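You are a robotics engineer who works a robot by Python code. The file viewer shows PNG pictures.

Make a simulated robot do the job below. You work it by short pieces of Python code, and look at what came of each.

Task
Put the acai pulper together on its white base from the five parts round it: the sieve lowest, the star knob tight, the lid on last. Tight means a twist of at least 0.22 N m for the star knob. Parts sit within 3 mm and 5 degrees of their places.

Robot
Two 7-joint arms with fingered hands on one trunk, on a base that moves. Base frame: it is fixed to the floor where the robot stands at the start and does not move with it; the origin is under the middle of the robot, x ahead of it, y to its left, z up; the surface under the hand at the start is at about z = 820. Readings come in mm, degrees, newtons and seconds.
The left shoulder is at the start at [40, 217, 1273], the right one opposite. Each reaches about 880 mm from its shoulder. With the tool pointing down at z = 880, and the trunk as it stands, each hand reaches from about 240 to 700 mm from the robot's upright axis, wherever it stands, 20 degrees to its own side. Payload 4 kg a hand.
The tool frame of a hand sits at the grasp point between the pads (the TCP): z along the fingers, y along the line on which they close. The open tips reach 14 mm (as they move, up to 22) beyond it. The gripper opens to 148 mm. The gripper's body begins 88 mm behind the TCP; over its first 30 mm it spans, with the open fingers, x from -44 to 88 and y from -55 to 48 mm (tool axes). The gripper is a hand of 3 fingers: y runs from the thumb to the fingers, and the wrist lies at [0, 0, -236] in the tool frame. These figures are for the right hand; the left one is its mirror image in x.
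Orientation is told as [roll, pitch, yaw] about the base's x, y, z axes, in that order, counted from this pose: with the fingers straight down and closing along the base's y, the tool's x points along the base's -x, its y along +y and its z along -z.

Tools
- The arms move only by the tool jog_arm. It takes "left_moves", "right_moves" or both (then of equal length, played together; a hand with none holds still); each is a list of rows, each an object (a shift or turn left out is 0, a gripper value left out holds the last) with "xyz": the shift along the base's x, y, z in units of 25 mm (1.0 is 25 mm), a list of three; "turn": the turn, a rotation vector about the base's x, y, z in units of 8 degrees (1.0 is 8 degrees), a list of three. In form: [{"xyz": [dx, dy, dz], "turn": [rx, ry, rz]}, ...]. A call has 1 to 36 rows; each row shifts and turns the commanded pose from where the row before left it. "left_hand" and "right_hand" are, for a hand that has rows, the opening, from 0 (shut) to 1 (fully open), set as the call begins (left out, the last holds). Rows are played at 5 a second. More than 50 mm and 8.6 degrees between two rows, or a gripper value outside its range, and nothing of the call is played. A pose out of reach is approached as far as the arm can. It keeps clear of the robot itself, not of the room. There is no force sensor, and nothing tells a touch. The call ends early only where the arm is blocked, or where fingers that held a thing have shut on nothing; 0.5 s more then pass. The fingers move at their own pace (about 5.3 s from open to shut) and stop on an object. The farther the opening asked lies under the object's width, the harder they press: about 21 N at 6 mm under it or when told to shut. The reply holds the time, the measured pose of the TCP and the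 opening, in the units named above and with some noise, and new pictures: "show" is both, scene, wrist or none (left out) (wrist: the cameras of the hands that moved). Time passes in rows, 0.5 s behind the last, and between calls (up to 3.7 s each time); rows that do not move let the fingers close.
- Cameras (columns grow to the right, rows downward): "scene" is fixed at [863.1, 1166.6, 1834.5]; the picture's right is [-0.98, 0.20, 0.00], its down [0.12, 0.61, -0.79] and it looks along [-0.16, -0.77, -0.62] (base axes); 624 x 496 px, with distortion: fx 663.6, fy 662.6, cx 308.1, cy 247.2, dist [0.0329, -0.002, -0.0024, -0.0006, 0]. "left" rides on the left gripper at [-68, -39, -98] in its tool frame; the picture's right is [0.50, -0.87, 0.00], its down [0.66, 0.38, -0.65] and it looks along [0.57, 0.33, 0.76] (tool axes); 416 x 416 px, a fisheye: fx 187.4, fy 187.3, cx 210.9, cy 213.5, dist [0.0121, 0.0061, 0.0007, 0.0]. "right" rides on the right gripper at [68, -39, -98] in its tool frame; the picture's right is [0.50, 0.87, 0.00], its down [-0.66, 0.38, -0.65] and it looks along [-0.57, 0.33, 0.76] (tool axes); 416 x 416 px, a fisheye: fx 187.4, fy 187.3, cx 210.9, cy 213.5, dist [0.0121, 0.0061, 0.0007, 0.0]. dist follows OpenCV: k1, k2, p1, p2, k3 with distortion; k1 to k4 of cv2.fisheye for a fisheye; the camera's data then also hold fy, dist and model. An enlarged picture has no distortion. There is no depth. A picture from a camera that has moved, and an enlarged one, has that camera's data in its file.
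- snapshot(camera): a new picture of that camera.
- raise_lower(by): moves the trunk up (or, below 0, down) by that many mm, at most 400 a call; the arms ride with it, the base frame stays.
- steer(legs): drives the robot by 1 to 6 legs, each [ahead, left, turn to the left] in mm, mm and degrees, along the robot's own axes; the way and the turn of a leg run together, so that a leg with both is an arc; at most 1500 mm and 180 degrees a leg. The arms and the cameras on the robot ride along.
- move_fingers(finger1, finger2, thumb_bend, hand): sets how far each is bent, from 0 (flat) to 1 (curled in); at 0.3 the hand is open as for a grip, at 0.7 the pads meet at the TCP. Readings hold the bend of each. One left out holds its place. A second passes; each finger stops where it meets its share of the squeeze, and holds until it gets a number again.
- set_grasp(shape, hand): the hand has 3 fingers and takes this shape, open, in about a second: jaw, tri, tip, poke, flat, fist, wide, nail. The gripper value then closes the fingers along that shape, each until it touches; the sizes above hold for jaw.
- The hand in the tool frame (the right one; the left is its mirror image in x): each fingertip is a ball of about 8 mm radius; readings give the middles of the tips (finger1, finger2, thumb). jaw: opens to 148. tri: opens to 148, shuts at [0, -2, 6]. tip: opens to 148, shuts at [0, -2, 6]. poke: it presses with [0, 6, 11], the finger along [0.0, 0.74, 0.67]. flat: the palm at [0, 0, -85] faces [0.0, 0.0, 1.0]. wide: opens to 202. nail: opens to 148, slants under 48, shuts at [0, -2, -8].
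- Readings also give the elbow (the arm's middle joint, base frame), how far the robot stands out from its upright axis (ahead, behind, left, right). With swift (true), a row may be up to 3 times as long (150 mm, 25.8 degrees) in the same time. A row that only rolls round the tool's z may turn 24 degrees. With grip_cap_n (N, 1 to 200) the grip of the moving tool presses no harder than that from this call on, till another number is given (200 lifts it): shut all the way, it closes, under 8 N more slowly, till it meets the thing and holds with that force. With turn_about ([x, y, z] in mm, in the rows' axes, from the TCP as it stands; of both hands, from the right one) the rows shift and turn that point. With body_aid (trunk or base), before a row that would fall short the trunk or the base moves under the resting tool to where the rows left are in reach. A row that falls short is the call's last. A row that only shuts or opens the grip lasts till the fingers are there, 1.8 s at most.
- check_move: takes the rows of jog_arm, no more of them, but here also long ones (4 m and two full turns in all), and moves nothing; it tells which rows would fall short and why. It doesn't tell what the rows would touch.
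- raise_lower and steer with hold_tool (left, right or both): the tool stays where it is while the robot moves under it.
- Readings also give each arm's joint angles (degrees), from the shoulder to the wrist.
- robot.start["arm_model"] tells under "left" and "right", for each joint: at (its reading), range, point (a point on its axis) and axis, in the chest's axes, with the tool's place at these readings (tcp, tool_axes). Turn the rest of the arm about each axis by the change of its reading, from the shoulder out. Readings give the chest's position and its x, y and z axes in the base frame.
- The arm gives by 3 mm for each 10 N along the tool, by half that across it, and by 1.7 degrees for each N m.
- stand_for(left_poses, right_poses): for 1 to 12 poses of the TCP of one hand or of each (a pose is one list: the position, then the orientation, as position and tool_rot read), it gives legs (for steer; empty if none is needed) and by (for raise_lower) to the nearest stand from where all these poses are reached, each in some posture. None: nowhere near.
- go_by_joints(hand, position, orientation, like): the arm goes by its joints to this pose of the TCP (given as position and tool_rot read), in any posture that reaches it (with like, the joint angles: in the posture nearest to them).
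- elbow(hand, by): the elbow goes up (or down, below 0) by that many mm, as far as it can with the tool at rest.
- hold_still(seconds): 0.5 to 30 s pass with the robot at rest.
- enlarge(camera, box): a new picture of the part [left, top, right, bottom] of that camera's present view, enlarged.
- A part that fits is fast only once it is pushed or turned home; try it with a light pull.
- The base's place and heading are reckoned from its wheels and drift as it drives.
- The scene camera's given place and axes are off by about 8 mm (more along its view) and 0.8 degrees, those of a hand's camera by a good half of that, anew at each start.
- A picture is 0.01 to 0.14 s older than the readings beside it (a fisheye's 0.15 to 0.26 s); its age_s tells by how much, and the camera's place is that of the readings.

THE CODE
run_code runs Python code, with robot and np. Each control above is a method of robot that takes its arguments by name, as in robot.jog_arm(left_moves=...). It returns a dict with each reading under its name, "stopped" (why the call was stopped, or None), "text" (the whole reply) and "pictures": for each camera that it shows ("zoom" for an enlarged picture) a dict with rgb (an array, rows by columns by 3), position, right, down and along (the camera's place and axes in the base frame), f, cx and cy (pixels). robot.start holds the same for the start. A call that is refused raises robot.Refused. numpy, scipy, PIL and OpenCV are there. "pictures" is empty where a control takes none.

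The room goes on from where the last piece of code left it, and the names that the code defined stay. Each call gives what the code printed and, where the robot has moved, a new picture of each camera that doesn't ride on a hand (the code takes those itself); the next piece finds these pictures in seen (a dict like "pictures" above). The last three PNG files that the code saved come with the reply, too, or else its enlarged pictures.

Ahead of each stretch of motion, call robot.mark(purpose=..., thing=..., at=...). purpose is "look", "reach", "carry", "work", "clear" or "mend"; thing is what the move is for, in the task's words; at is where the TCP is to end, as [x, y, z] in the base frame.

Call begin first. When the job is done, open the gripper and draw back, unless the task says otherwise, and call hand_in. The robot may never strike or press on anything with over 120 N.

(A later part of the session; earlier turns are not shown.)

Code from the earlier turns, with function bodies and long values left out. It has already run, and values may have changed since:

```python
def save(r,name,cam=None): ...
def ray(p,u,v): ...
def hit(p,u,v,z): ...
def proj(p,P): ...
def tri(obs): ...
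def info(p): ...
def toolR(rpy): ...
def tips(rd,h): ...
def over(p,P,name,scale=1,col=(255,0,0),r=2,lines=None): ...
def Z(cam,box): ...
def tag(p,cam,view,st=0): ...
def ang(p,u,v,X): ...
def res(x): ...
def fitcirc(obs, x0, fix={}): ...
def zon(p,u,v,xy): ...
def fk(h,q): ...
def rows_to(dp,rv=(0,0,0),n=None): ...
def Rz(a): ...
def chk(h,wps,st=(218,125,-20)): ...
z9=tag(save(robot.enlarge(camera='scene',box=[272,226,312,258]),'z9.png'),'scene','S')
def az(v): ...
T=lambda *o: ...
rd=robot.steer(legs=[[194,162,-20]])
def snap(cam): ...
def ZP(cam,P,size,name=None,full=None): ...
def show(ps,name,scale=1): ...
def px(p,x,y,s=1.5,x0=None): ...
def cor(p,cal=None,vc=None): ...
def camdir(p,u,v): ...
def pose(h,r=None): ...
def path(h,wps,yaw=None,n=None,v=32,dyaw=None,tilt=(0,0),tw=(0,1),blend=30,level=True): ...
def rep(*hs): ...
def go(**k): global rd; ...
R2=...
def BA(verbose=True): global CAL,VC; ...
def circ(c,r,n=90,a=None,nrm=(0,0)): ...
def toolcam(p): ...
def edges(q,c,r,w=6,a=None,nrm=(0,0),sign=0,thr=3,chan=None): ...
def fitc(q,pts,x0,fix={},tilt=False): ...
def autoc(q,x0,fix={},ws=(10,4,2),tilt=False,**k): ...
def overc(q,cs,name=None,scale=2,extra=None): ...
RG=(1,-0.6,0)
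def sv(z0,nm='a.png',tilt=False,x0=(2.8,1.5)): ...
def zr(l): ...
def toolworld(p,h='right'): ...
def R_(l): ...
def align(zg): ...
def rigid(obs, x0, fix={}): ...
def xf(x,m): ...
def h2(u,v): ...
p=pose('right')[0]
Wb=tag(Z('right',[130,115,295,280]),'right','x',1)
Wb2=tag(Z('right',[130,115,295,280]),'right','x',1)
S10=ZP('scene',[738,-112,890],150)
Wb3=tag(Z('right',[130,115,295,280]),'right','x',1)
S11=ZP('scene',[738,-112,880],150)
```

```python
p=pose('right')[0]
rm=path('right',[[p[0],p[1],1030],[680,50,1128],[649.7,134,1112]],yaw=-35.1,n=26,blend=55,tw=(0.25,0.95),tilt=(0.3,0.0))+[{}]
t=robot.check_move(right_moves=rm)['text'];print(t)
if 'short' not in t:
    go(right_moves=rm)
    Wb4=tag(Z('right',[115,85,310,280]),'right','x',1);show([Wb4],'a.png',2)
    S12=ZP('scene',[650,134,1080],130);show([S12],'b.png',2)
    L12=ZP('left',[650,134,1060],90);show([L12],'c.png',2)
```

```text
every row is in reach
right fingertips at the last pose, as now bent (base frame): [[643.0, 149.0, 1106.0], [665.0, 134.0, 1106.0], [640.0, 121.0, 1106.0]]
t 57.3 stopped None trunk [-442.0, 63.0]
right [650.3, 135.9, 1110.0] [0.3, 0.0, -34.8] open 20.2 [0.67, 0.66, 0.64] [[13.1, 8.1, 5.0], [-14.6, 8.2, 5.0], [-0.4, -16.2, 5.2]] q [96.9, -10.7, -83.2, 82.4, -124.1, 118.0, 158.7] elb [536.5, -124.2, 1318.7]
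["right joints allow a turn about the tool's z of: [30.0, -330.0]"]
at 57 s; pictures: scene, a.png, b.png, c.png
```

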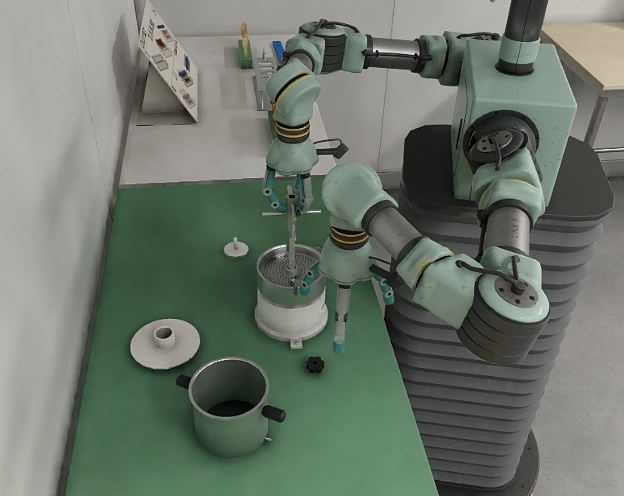

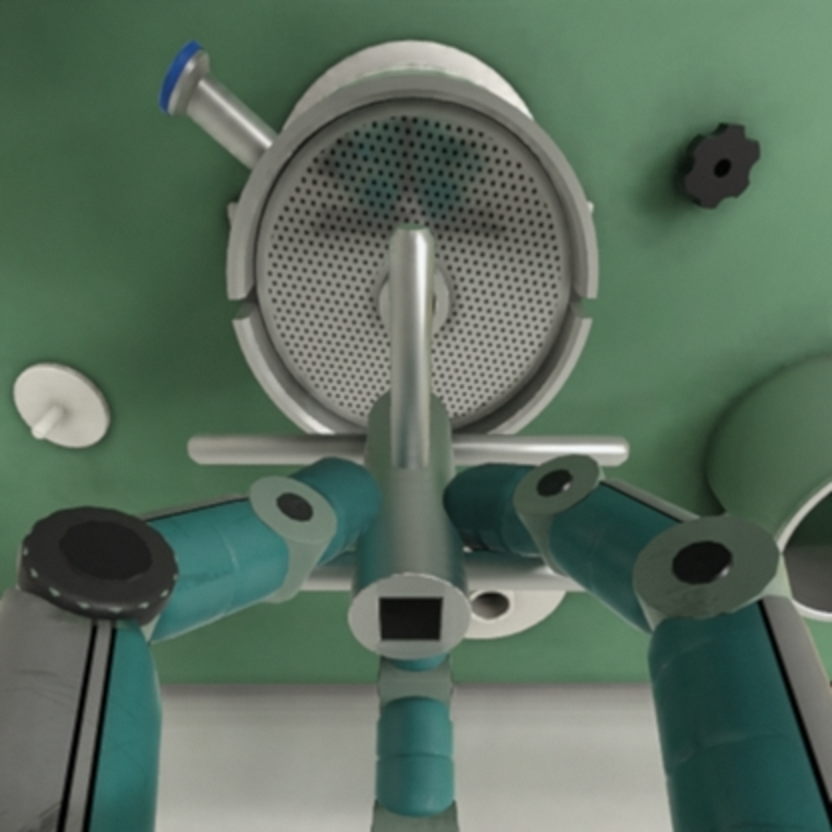

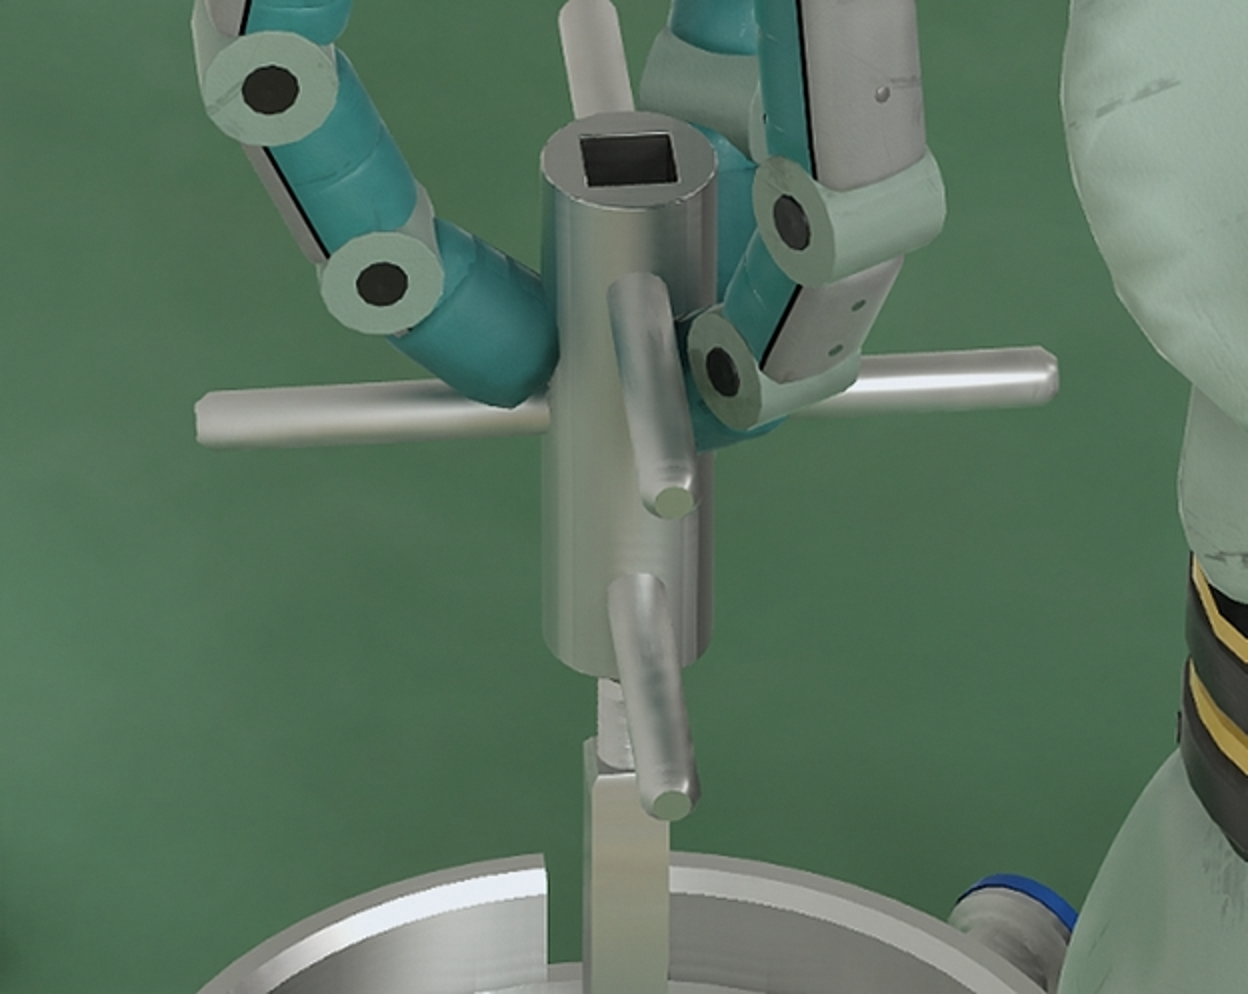

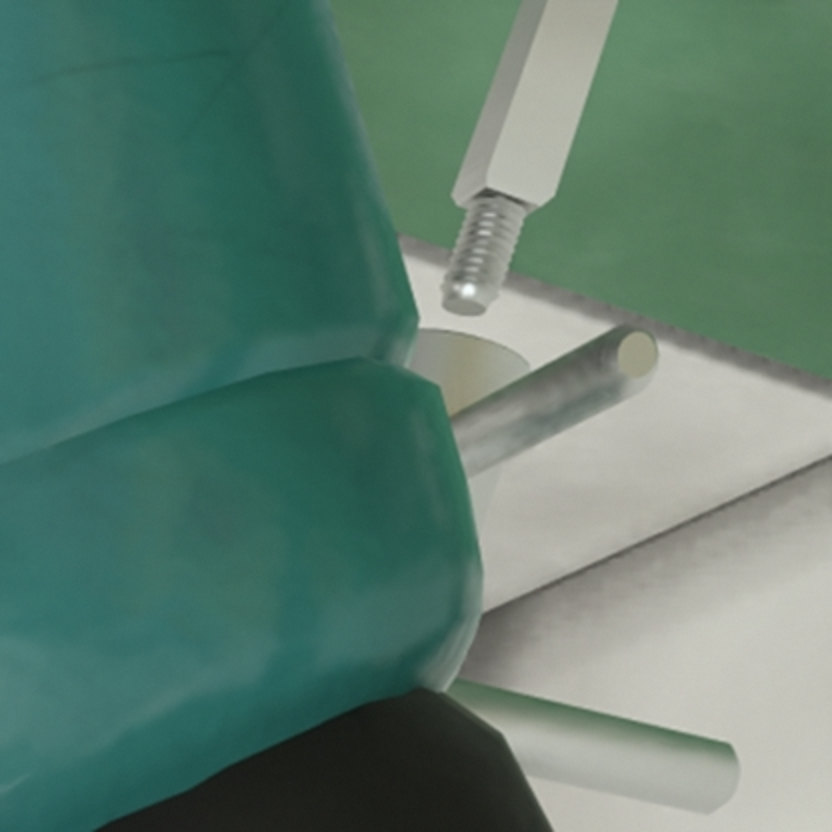

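```python
AX=np.array([649.8,134.72])
def lat(p,u,v):
    o,d=ray(cor(p),u,v);n=d[:2]/np.linalg.norm(d[:2]);t=np.dot(AX-o[:2],d[:2])/np.dot(d[:2],d[:2]);X=o+t*d
    return round(float(np.cross(np.r_[X[:2]-AX,0],np.r_[n,0])[2]),2),round(float(X[2]),1)
print('scene (offset to picture right, z): top',lat(S12,*h2(629.5,160)),'bot',lat(S12,*h2(628,628)),'shaft',lat(S12,*h2(626.5,830)),lat(S12,*h2(625.5,980)))
Wb4=tag(Z('right',[115,85,310,280]),'right','x',1);q=toolworld(Wb4)
ob=[(q,*h2(188,449),(0,-56.6,-60.5)),(q,*h2(629,450),(0,56.6,-60.5)),(q,*h2(378,597),(-5.8,-5.8,0)),(q,*h2(442,597.5),(-5.8,5.8,0)),(q,*h2(381,640),(5.8,-5.8,0)),(q,*h2(440,640.5),(5.8,5.8,0)),(q,*h2(412,230),(-56.4,0,-37.1))]
xb,r=rigid(ob,[2,2,20,0,0,-5]);print(xb,r,'bottom',xf(xb,(0,0,-76)))
bb,e=autoc(q,[2.5,0,-147,71.35],{3:71.35},a=np.r_[30:75:1,95:255:1,275:320:1],ws=(8,3,2),chan=RG,sign=-1,thr=1.5);print('bowl',bb,e)
print(autoc(q,bb,{3:71.35},a=np.r_[30:75:1,95:255:1,275:320:1],ws=(2,2),chan=RG,sign=-1,thr=1.5,tilt=True))
overc(q,[bb],'a.png')
n=[hit(q,*h2(*uv),bb[2]) for uv in[(228,298),(233,319),(597,297),(592,318)]];print('notch az',az(n[2]+n[3]-n[0]-n[1]))
T1=tri([(cor(S12),*h2(672,805)),(cor(L12),*h2(636,353))]);T0=tri([(cor(z9),308,82),(cor(L12),*h2(465,308))]);print(T1,T0,T1[0]-Rz(-5)@[0,56.4,0]-T0[0])
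```

```text
scene (offset to picture right, z): top (0.05, 1134.1) bot (0.21, 1059.2) shaft (0.16, 1025.2) (0.14, 999.2)
[ 2.91 -0.5  20.92  0.1   0.72 -5.06] [ 1.3 -0.1 -1.2  0.   0.   0.3  0.5  0.1 -0.6  0.4  0.2  0.2 -0.2 -0.8] bottom [[  1.96  -0.37 -55.07]]
bowl [   1.46    1.35 -145.91   71.35    0.      0.  ] (0.0, 152, 166)
(array([   1.51,    1.37, -145.84,   71.35,   -0.05,    0.23]), (0.01, 153, 166))
notch az 85.31574217428113
(array([ 654.07,  189.38, 1072.42]), [1.0758560273463695, 1.075856027346415]) (array([ 648.72,  132.74, 1051.79]), [1.0255148061697539, 1.0255148061698904]) [ 0.43  0.46 20.62]
at 57 s; pictures: a.png
```

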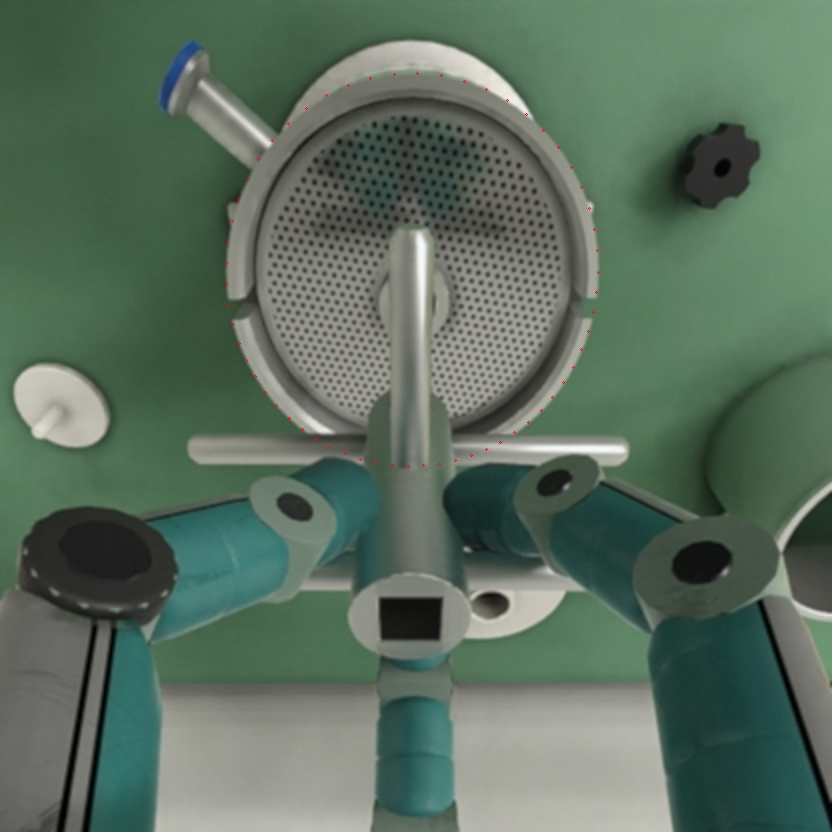

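```python
robot.mark(purpose='carry',thing='beater',at=[650.5,136.5,1015])
go(right_moves=R_([(0.2,1.3,-1.5),(0,0.3,-3),(0,0,-5),(0,0,-5),(0,0,-2.5),(0,0,0),(0,0,0)]))
def alb(zg):
    global q,S12,Wb4
    Wb4=tag(Z('right',[115,85,310,280]),'right','x',1);q=toolworld(Wb4)
    bb,e=autoc(q,[1.5,0,zg,71.35],{3:71.35},a=np.r_[30:75:1,95:255:1,275:320:1],ws=(8,3,2),chan=RG,sign=-1,thr=1.5,tilt=True);print('bowl',bb,e)
    c1,e=autoc(q,[*xb[:3],11.43],{2:xb[2]},a=np.r_[-110:110:3],ws=(4,2),chan=RG,sign=-1,thr=1.5);print('top',c1,e)
    overc(q,[bb,c1],'a.png',extra=xf(xb,[o[3] for o in ob]))
    S12=ZP('scene',[650,134,967-zg-25],130);show([S12],'b.png',2)
alb(-129)
```

```text
t 58.8 stopped None trunk [-442.0, 63.0]
right [648.4, 136.4, 1094.5] [0.3, 0.0, -34.8] open 20.2 [0.67, 0.66, 0.64] [[13.1, 8.1, 5.0], [-13.1, 9.0, 4.9], [-0.4, -16.2, 5.2]] q [95.0, -10.9, -84.2, 82.9, -125.1, 116.7, 159.8] elb [539.3, -123.5, 1305.2]
["right joints allow a turn about the tool's z of: [30.0, -340.0]"]
bowl [   2.98   -2.94 -128.16   71.35   -0.15    0.6 ] (0.01, 133, 154)
top [ 2.69 -0.26 20.92 11.49  0.    0.  ] (0.02, 56, 57)
at 59 s; pictures: scene, a.png, b.png
```

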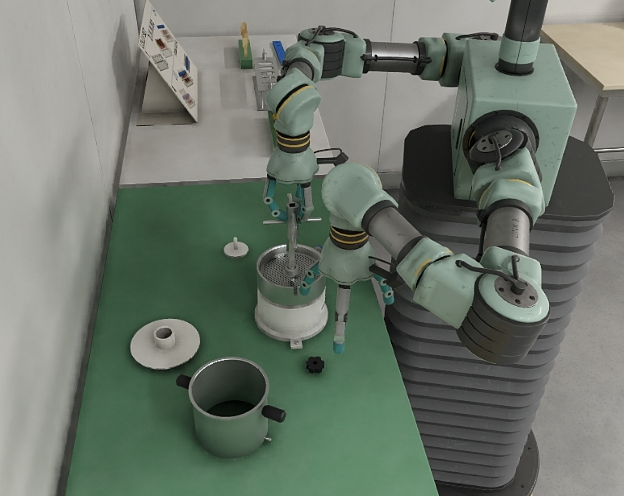

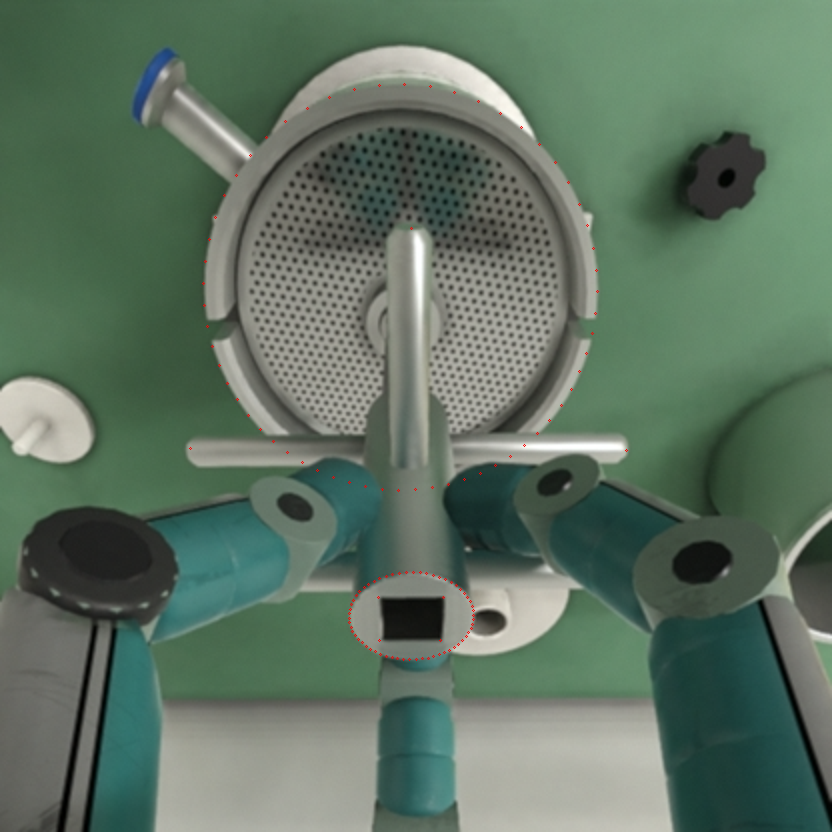

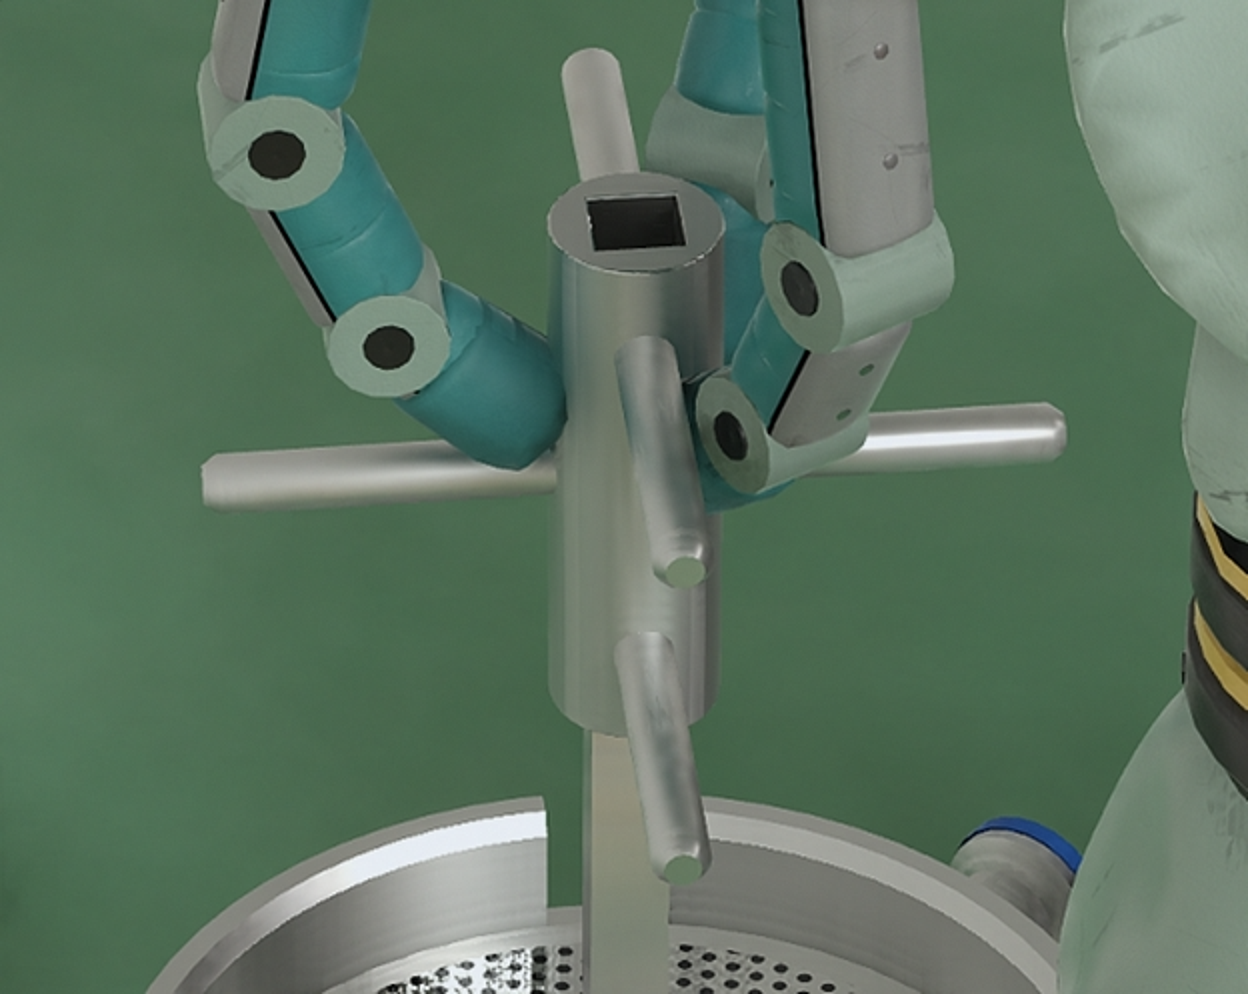

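```python
go(right_moves=R_([(0.5,-2.3,-0.7),(0,0,0),(0,0,0)]))
alb(-127.5)
```

```text
t 59.5 stopped None trunk [-442.0, 63.0]
right [651.2, 134.6, 1093.7] [0.3, 0.0, -34.8] open 20.2 [0.67, 0.66, 0.64] [[13.1, 8.1, 5.0], [-13.1, 9.0, 4.9], [-0.4, -16.2, 5.2]] q [95.0, -10.6, -84.2, 82.9, -125.0, 116.6, 159.5] elb [536.1, -127.6, 1306.1]
["right joints allow a turn about the tool's z of: [30.0, -340.0]"]
bowl [   2.02   -1.55 -127.77   71.35   -0.15    0.22] (0.01, 137, 154)
top [ 2.7  -0.31 20.92 11.5   0.    0.  ] (0.01, 55, 58)
at 60 s; pictures: scene, a.png, b.png
```

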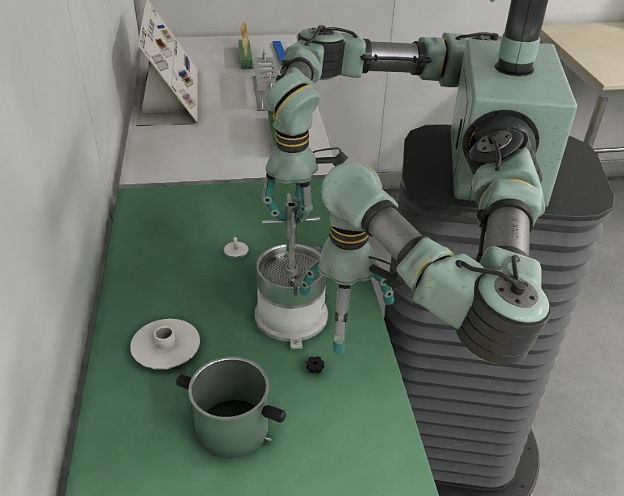

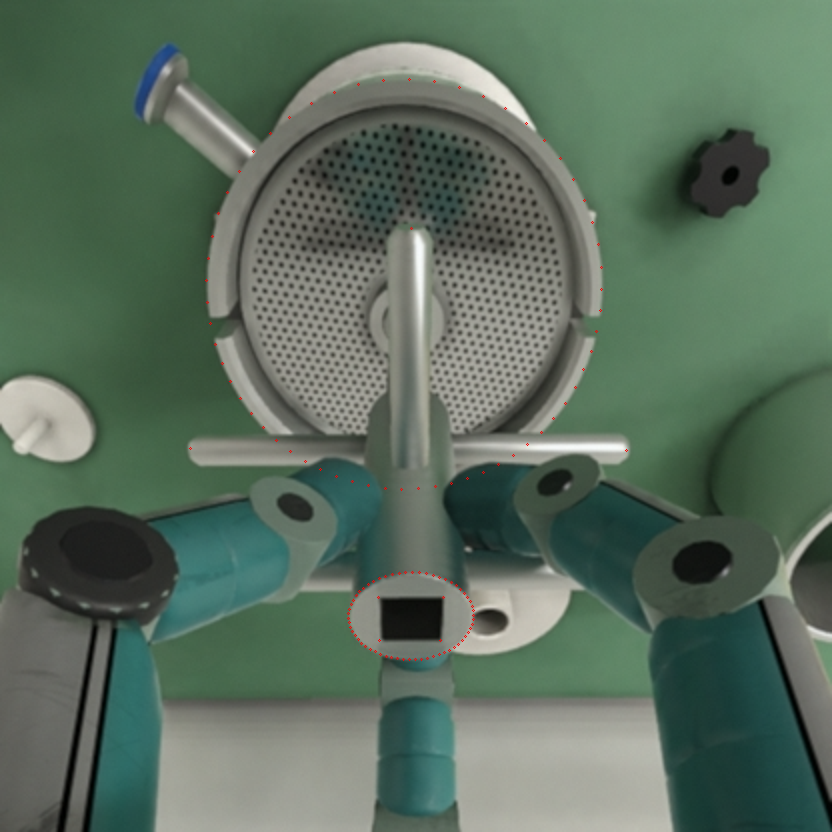

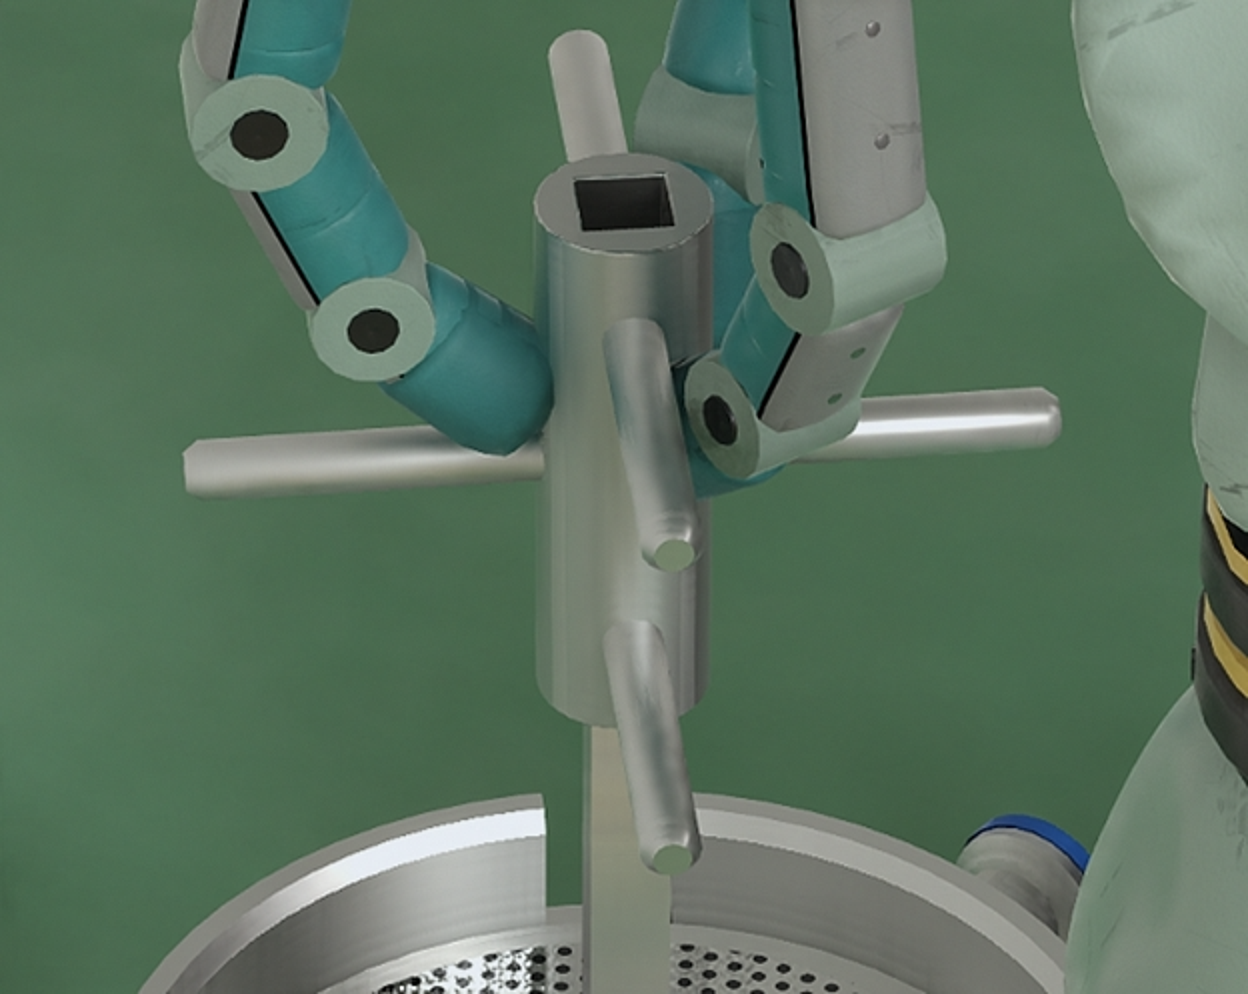

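```python
go(right_moves=R_([(-0.6,-0.7,-1),(0,0,-1.5),(0,0,-2),(0,0,-2.5),(0,0,-3),(0,0,0),(0,0,0)]))
alb(-118)
```

```text
t 61.2 stopped None trunk [-442.0, 63.0]
right [650.2, 134.7, 1083.4] [0.3, 0.0, -34.8] open 20.1 [0.67, 0.66, 0.64] [[12.2, 8.5, 5.4], [-13.1, 9.0, 4.9], [-0.4, -16.2, 5.2]] q [93.9, -10.5, -84.8, 83.4, -125.7, 115.9, 160.2] elb [537.8, -125.3, 1293.9]
["right joints allow a turn about the tool's z of: [30.0, -340.0]"]
bowl [   2.19   -0.71 -118.     71.35   -0.14    0.55] (0.0, 134, 156)
top [ 2.73 -0.44 20.92 11.41  0.    0.  ] (0.04, 49, 55)
at 61 s; pictures: scene, a.png, b.png
```

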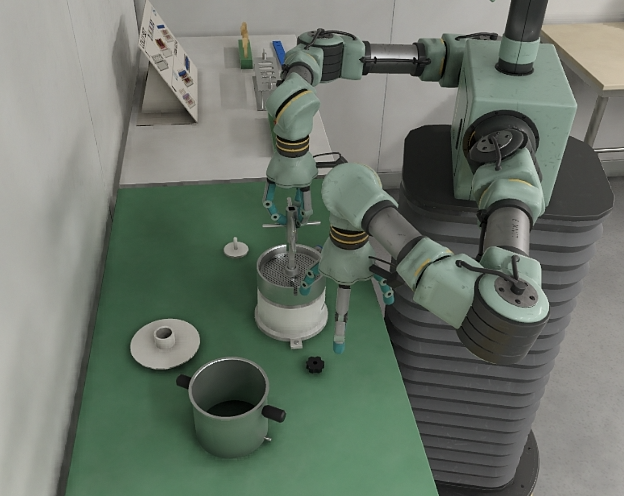

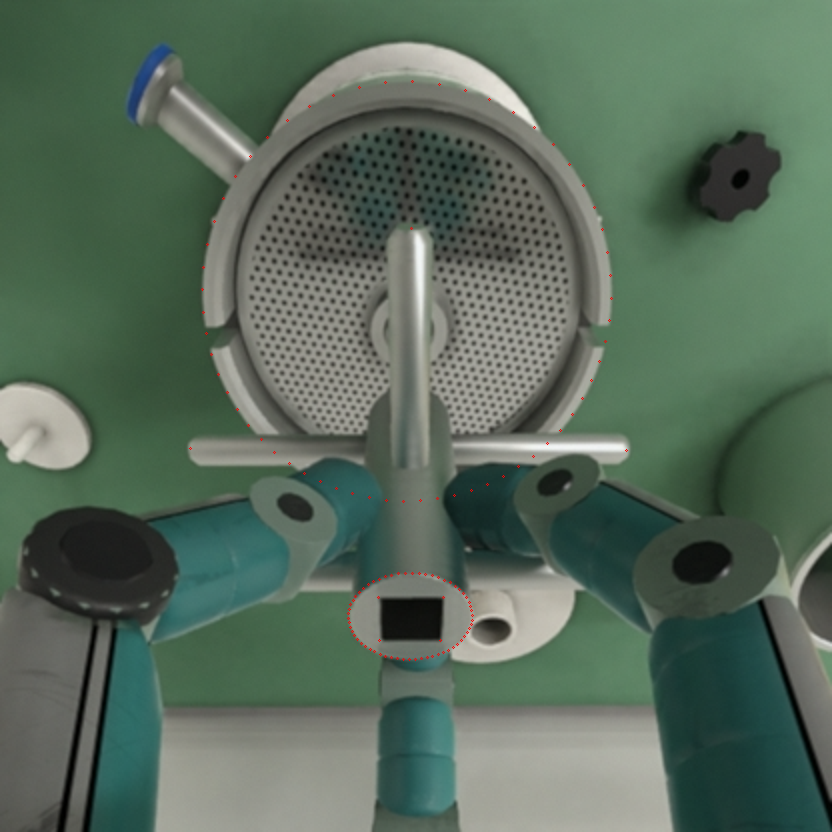

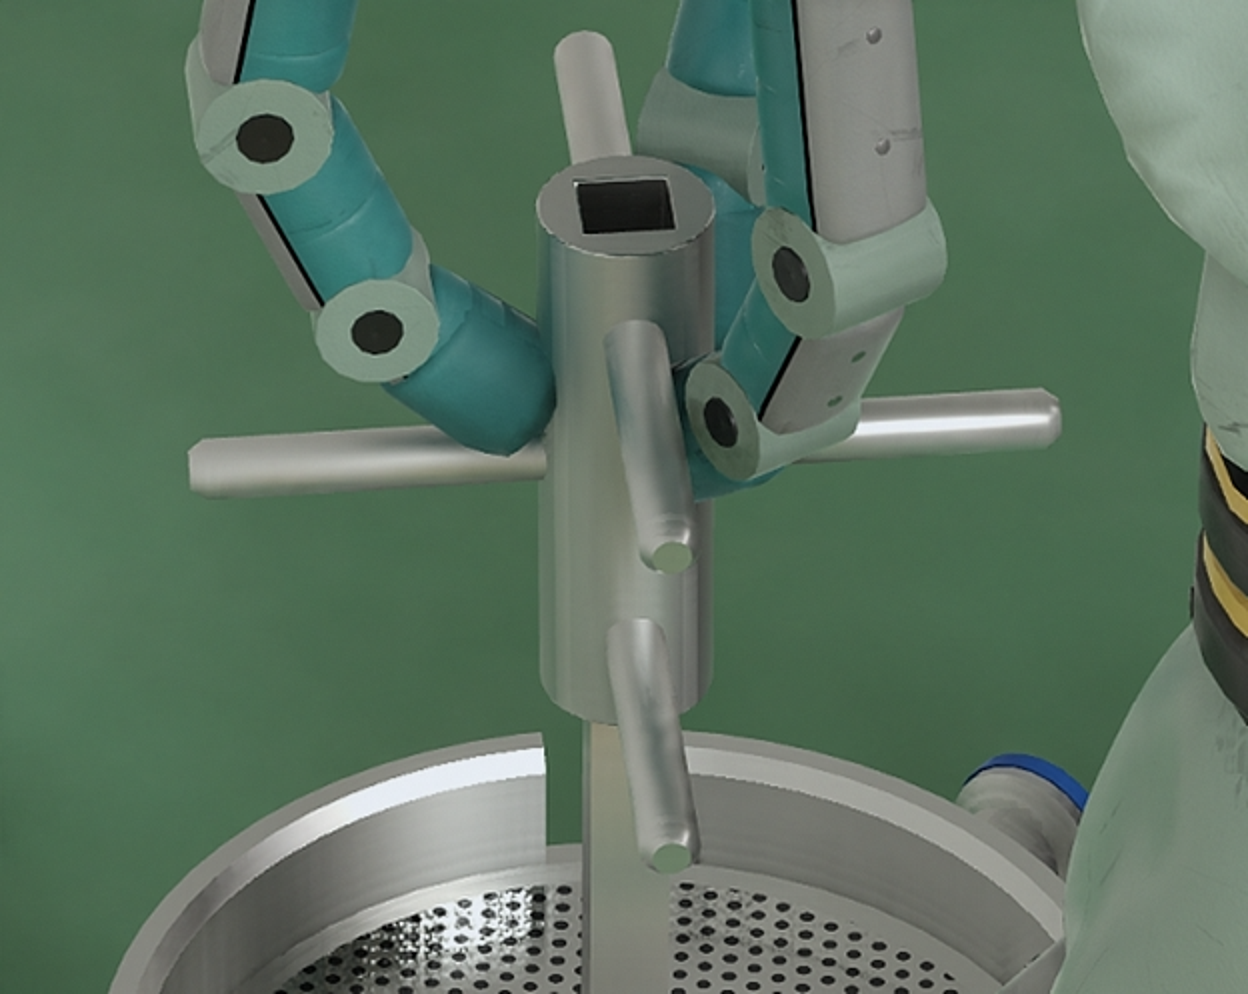

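```python
go(right_moves=zr([-4,-7,-9,-10,-10,-10,-8,-5,-3,-2,0,0]))
alb(-51)
```

```text
t 63.7 stopped None trunk [-442.0, 63.0]
right [649.0, 134.9, 1016.0] [0.4, 0.0, -34.9] open 20.1 [0.67, 0.66, 0.64] [[12.4, 9.9, 5.6], [-13.1, 9.0, 4.9], [-0.4, -16.2, 5.2]] q [86.6, -10.3, -88.9, 84.1, -129.8, 110.7, 163.0] elb [539.7, -129.7, 1253.2]
["right joints allow a turn about the tool's z of: [30.0, -340.0]"]
bowl [  2.51  -0.15 -50.86  71.35  -0.04   0.38] (0.01, 143, 157)
top [ 2.96 -0.35 20.92 11.34  0.    0.  ] (0.01, 35, 40)
at 64 s; pictures: scene, a.png, b.png
```

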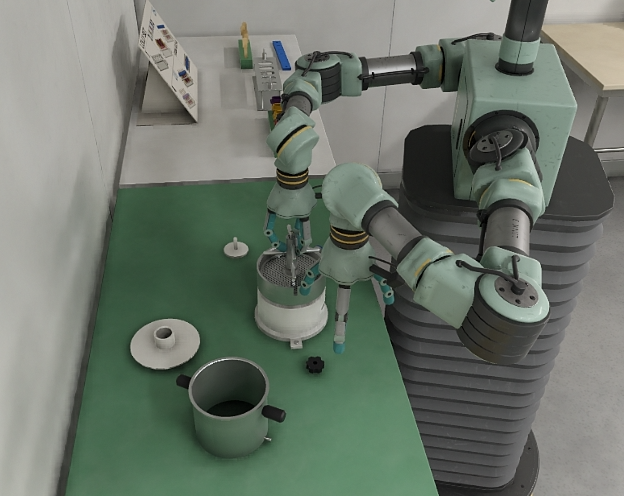

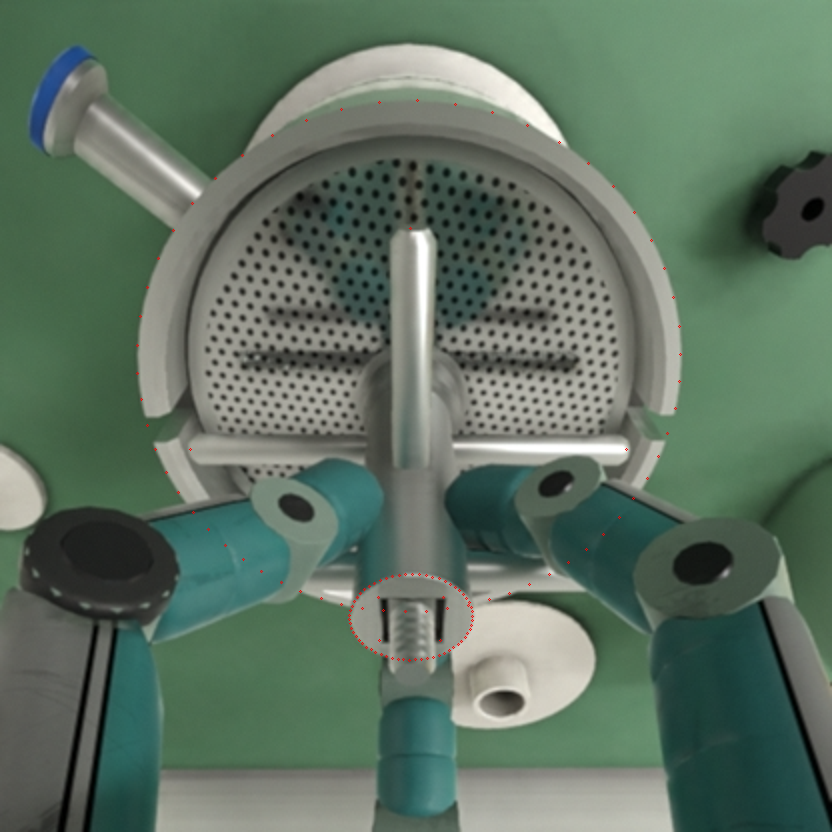

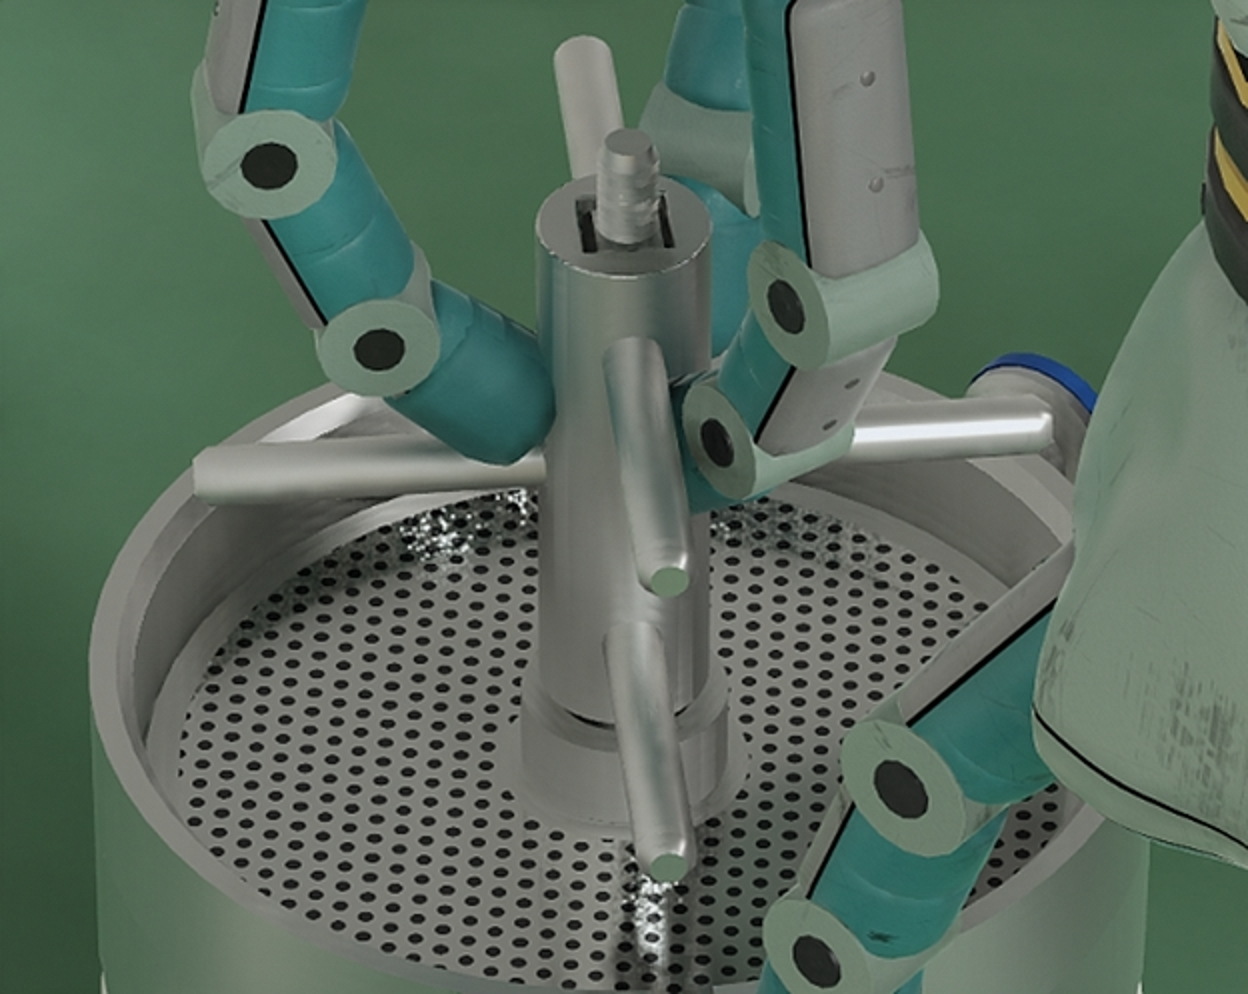

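```python
robot.mark(purpose='clear',thing='beater',at=[600,-110,1050])
go(right_moves=[{}],right_hand=0.38)
p=pose('right')[0]
rm=path('right',[[p[0],p[1],1115],[600,-110,1050]],yaw=20,n=20,blend=40,tw=(0.25,1))+[{},{}]
lm=path('left',[[633.3,297.5,960],[633.3,297.5,872]],yaw=170.7,n=20,blend=60)+[{},{}]
t=robot.check_move(left_moves=lm,right_moves=rm)['text'];print(t)
if 'short' not in t and rd['right_opening']>50:
    robot.mark(purpose='reach',thing='star knob',at=[633.3,297.5,842])
    go(left_moves=lm,right_moves=rm,left_hand=0.36)
    Wk=tag(Z('left',[150,130,275,255]),'left','x',1);show([Wk,snap('right')],'a.png',2)
    S13=ZP('scene',[633,297,860],110);show([S13],'b.png',2)
```

```text
t 66.0 stopped None trunk [-442.0, 63.0]
right [649.3, 134.9, 1016.5] [0.4, -0.1, -34.9] open 55.9 [0.55, 0.56, 0.55] [[31.4, 18.1, 6.2], [-28.8, 17.2, 5.9], [-0.7, -35.0, 4.8]] q [86.6, -10.3, -88.9, 84.2, -129.9, 110.7, 163.1] elb [539.7, -129.7, 1253.2]
["right joints allow a turn about the tool's z of: [30.0, -340.0]"]
every row is in reach
left fingertips at the last pose, as now bent (base frame): [[555.0, 268.0, 866.0], [695.0, 245.0, 866.0], [645.0, 378.0, 866.0]]
right fingertips at the last pose, as now bent (base frame): [[565.0, -105.0, 1043.0], [622.0, -85.0, 1043.0], [612.0, -144.0, 1044.0]]
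t 70.5 stopped None trunk [-442.0, 63.0]
left [631.8, 297.8, 872.4] [0.1, -0.1, 170.9] open 53.1 [0.56, 0.56, 0.56] [[-30.0, 17.1, 5.6], [30.0, 16.7, 6.1], [-0.4, -34.0, 5.7]] q [38.3, 64.0, -62.4, 127.6, -151.7, 104.7, 127.2] elb [547.8, 564.9, 1140.8]
right [600.8, -111.9, 1050.2] [0.1, -0.1, 20.0] open 57.6 [0.55, 0.55, 0.55] [[31.4, 18.1, 6.2], [-31.3, 18.9, 5.5], [-0.7, -35.0, 4.8]] q [94.7, 27.6, -94.0, 110.7, -119.9, 104.7, 99.7] elb [442.1, -344.7, 1298.9]
["left joints allow a turn about the tool's z of: [330.0, -60.0]", "right joints allow a turn about the tool's z of: [100.0, -280.0]"]
at 71 s; pictures: scene, a.png, b.png
```

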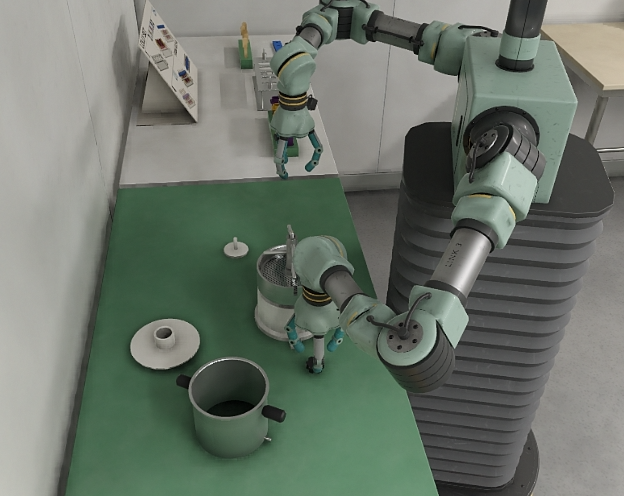

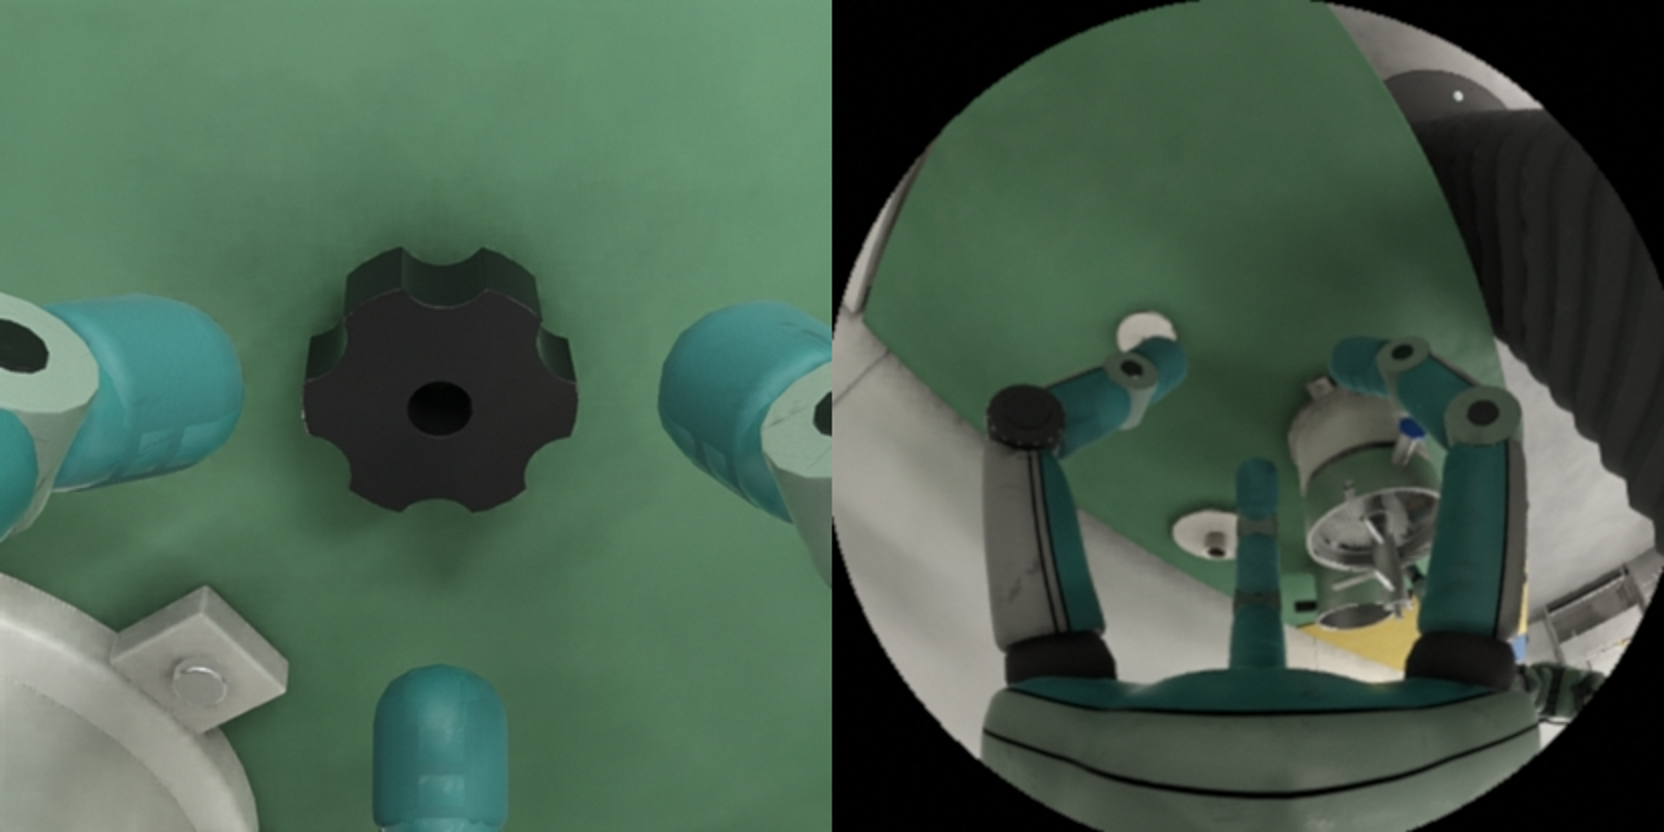

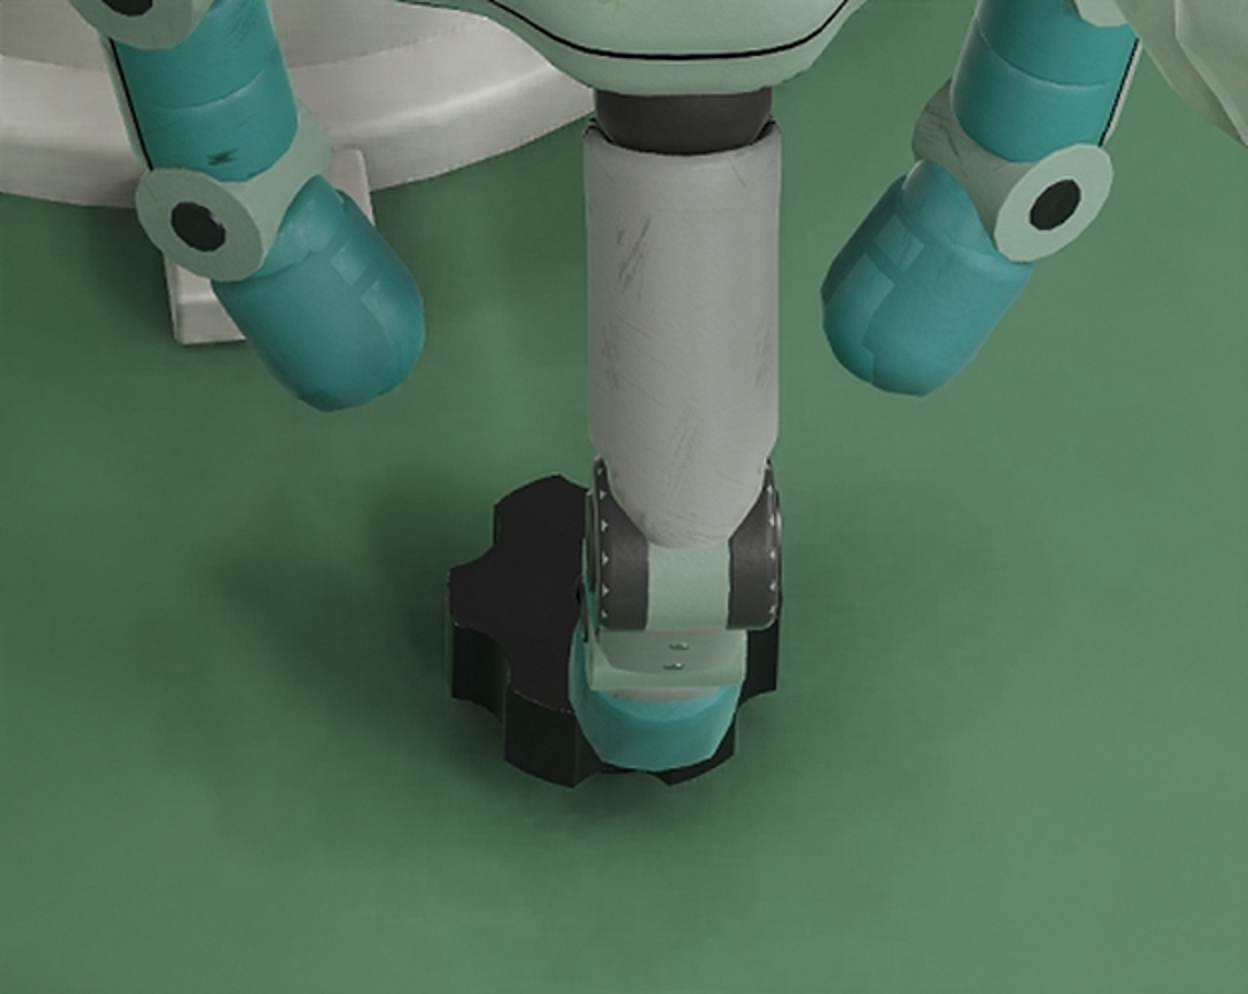

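```python
Wk=tag(Z('left',[150,130,275,255]),'left','x',1);q=cor(toolcam(Wk))
kp=[(404,288),(485,289),(539,319),(575,383),(571,436),(525,485),(474,513),(401,512),(350,482),(307,432),(304,381),(346,317)]
aa=[az(hit(q,*h2(*uv),-28)-hit(q,*h2(440,409),-28)) for uv in kp];print(np.round(aa))
def kmodel(a):
    c=np.round((a-30)/60)*60+30;b=np.radians(c+np.sign(a-c)*16.8);return (18.27*np.cos(b),18.27*np.sin(b),0)
xk,r=rigid([(q,*h2(*uv),kmodel(a)) for uv,a in zip(kp,aa)],[0,0,-28,0,0,0],{3:0,4:0});print(xk,r)
print('tips',[hit(q,*h2(*uv),-5) for uv in[(244,385),(659,395),(440,664)]])
qr=cor(toolcam(Wb));print('right tips',[hit(qr,*h2(*uv),-5) for uv in[(273,365),(562,370)]],hit(cor(toolcam(R2)),*h2(1256-832,455),-5))
Wj=tag(Z('left',[130,115,295,280]),'left','x',1);show([Wj,Wb],'a.png',2)
Rs=ZP('right',[650,134,1030],90);show([Rs],'b.png',2)
```

```text
[ -15.  -47.  -72. -107. -133. -166.  167.  133.  104.   72.   47.   12.]
[ -1.84   1.42 -29.82   0.     0.    -0.41] [-1.2 -0.1  0.7 -0.2  1.2  0.1  0.2 -0.5 -1.1 -0.7  0.   1.4 -0.5 -1.2
 -0.5 -1.  -0.3  2.2  1.1  0.2  1.1 -0.7 -0.8  0.3]
tips [array([25.32, 11.05, -5.  ]), array([  2.06, -26.98,  -5.  ]), array([-22.42,  13.32,  -5.  ])]
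right tips [array([ -2.8 , -25.45,  -5.  ]), array([-23.72,  12.4 ,  -5.  ])] [23.46 13.55 -5.  ]
at 71 s; pictures: a.png, b.png
```

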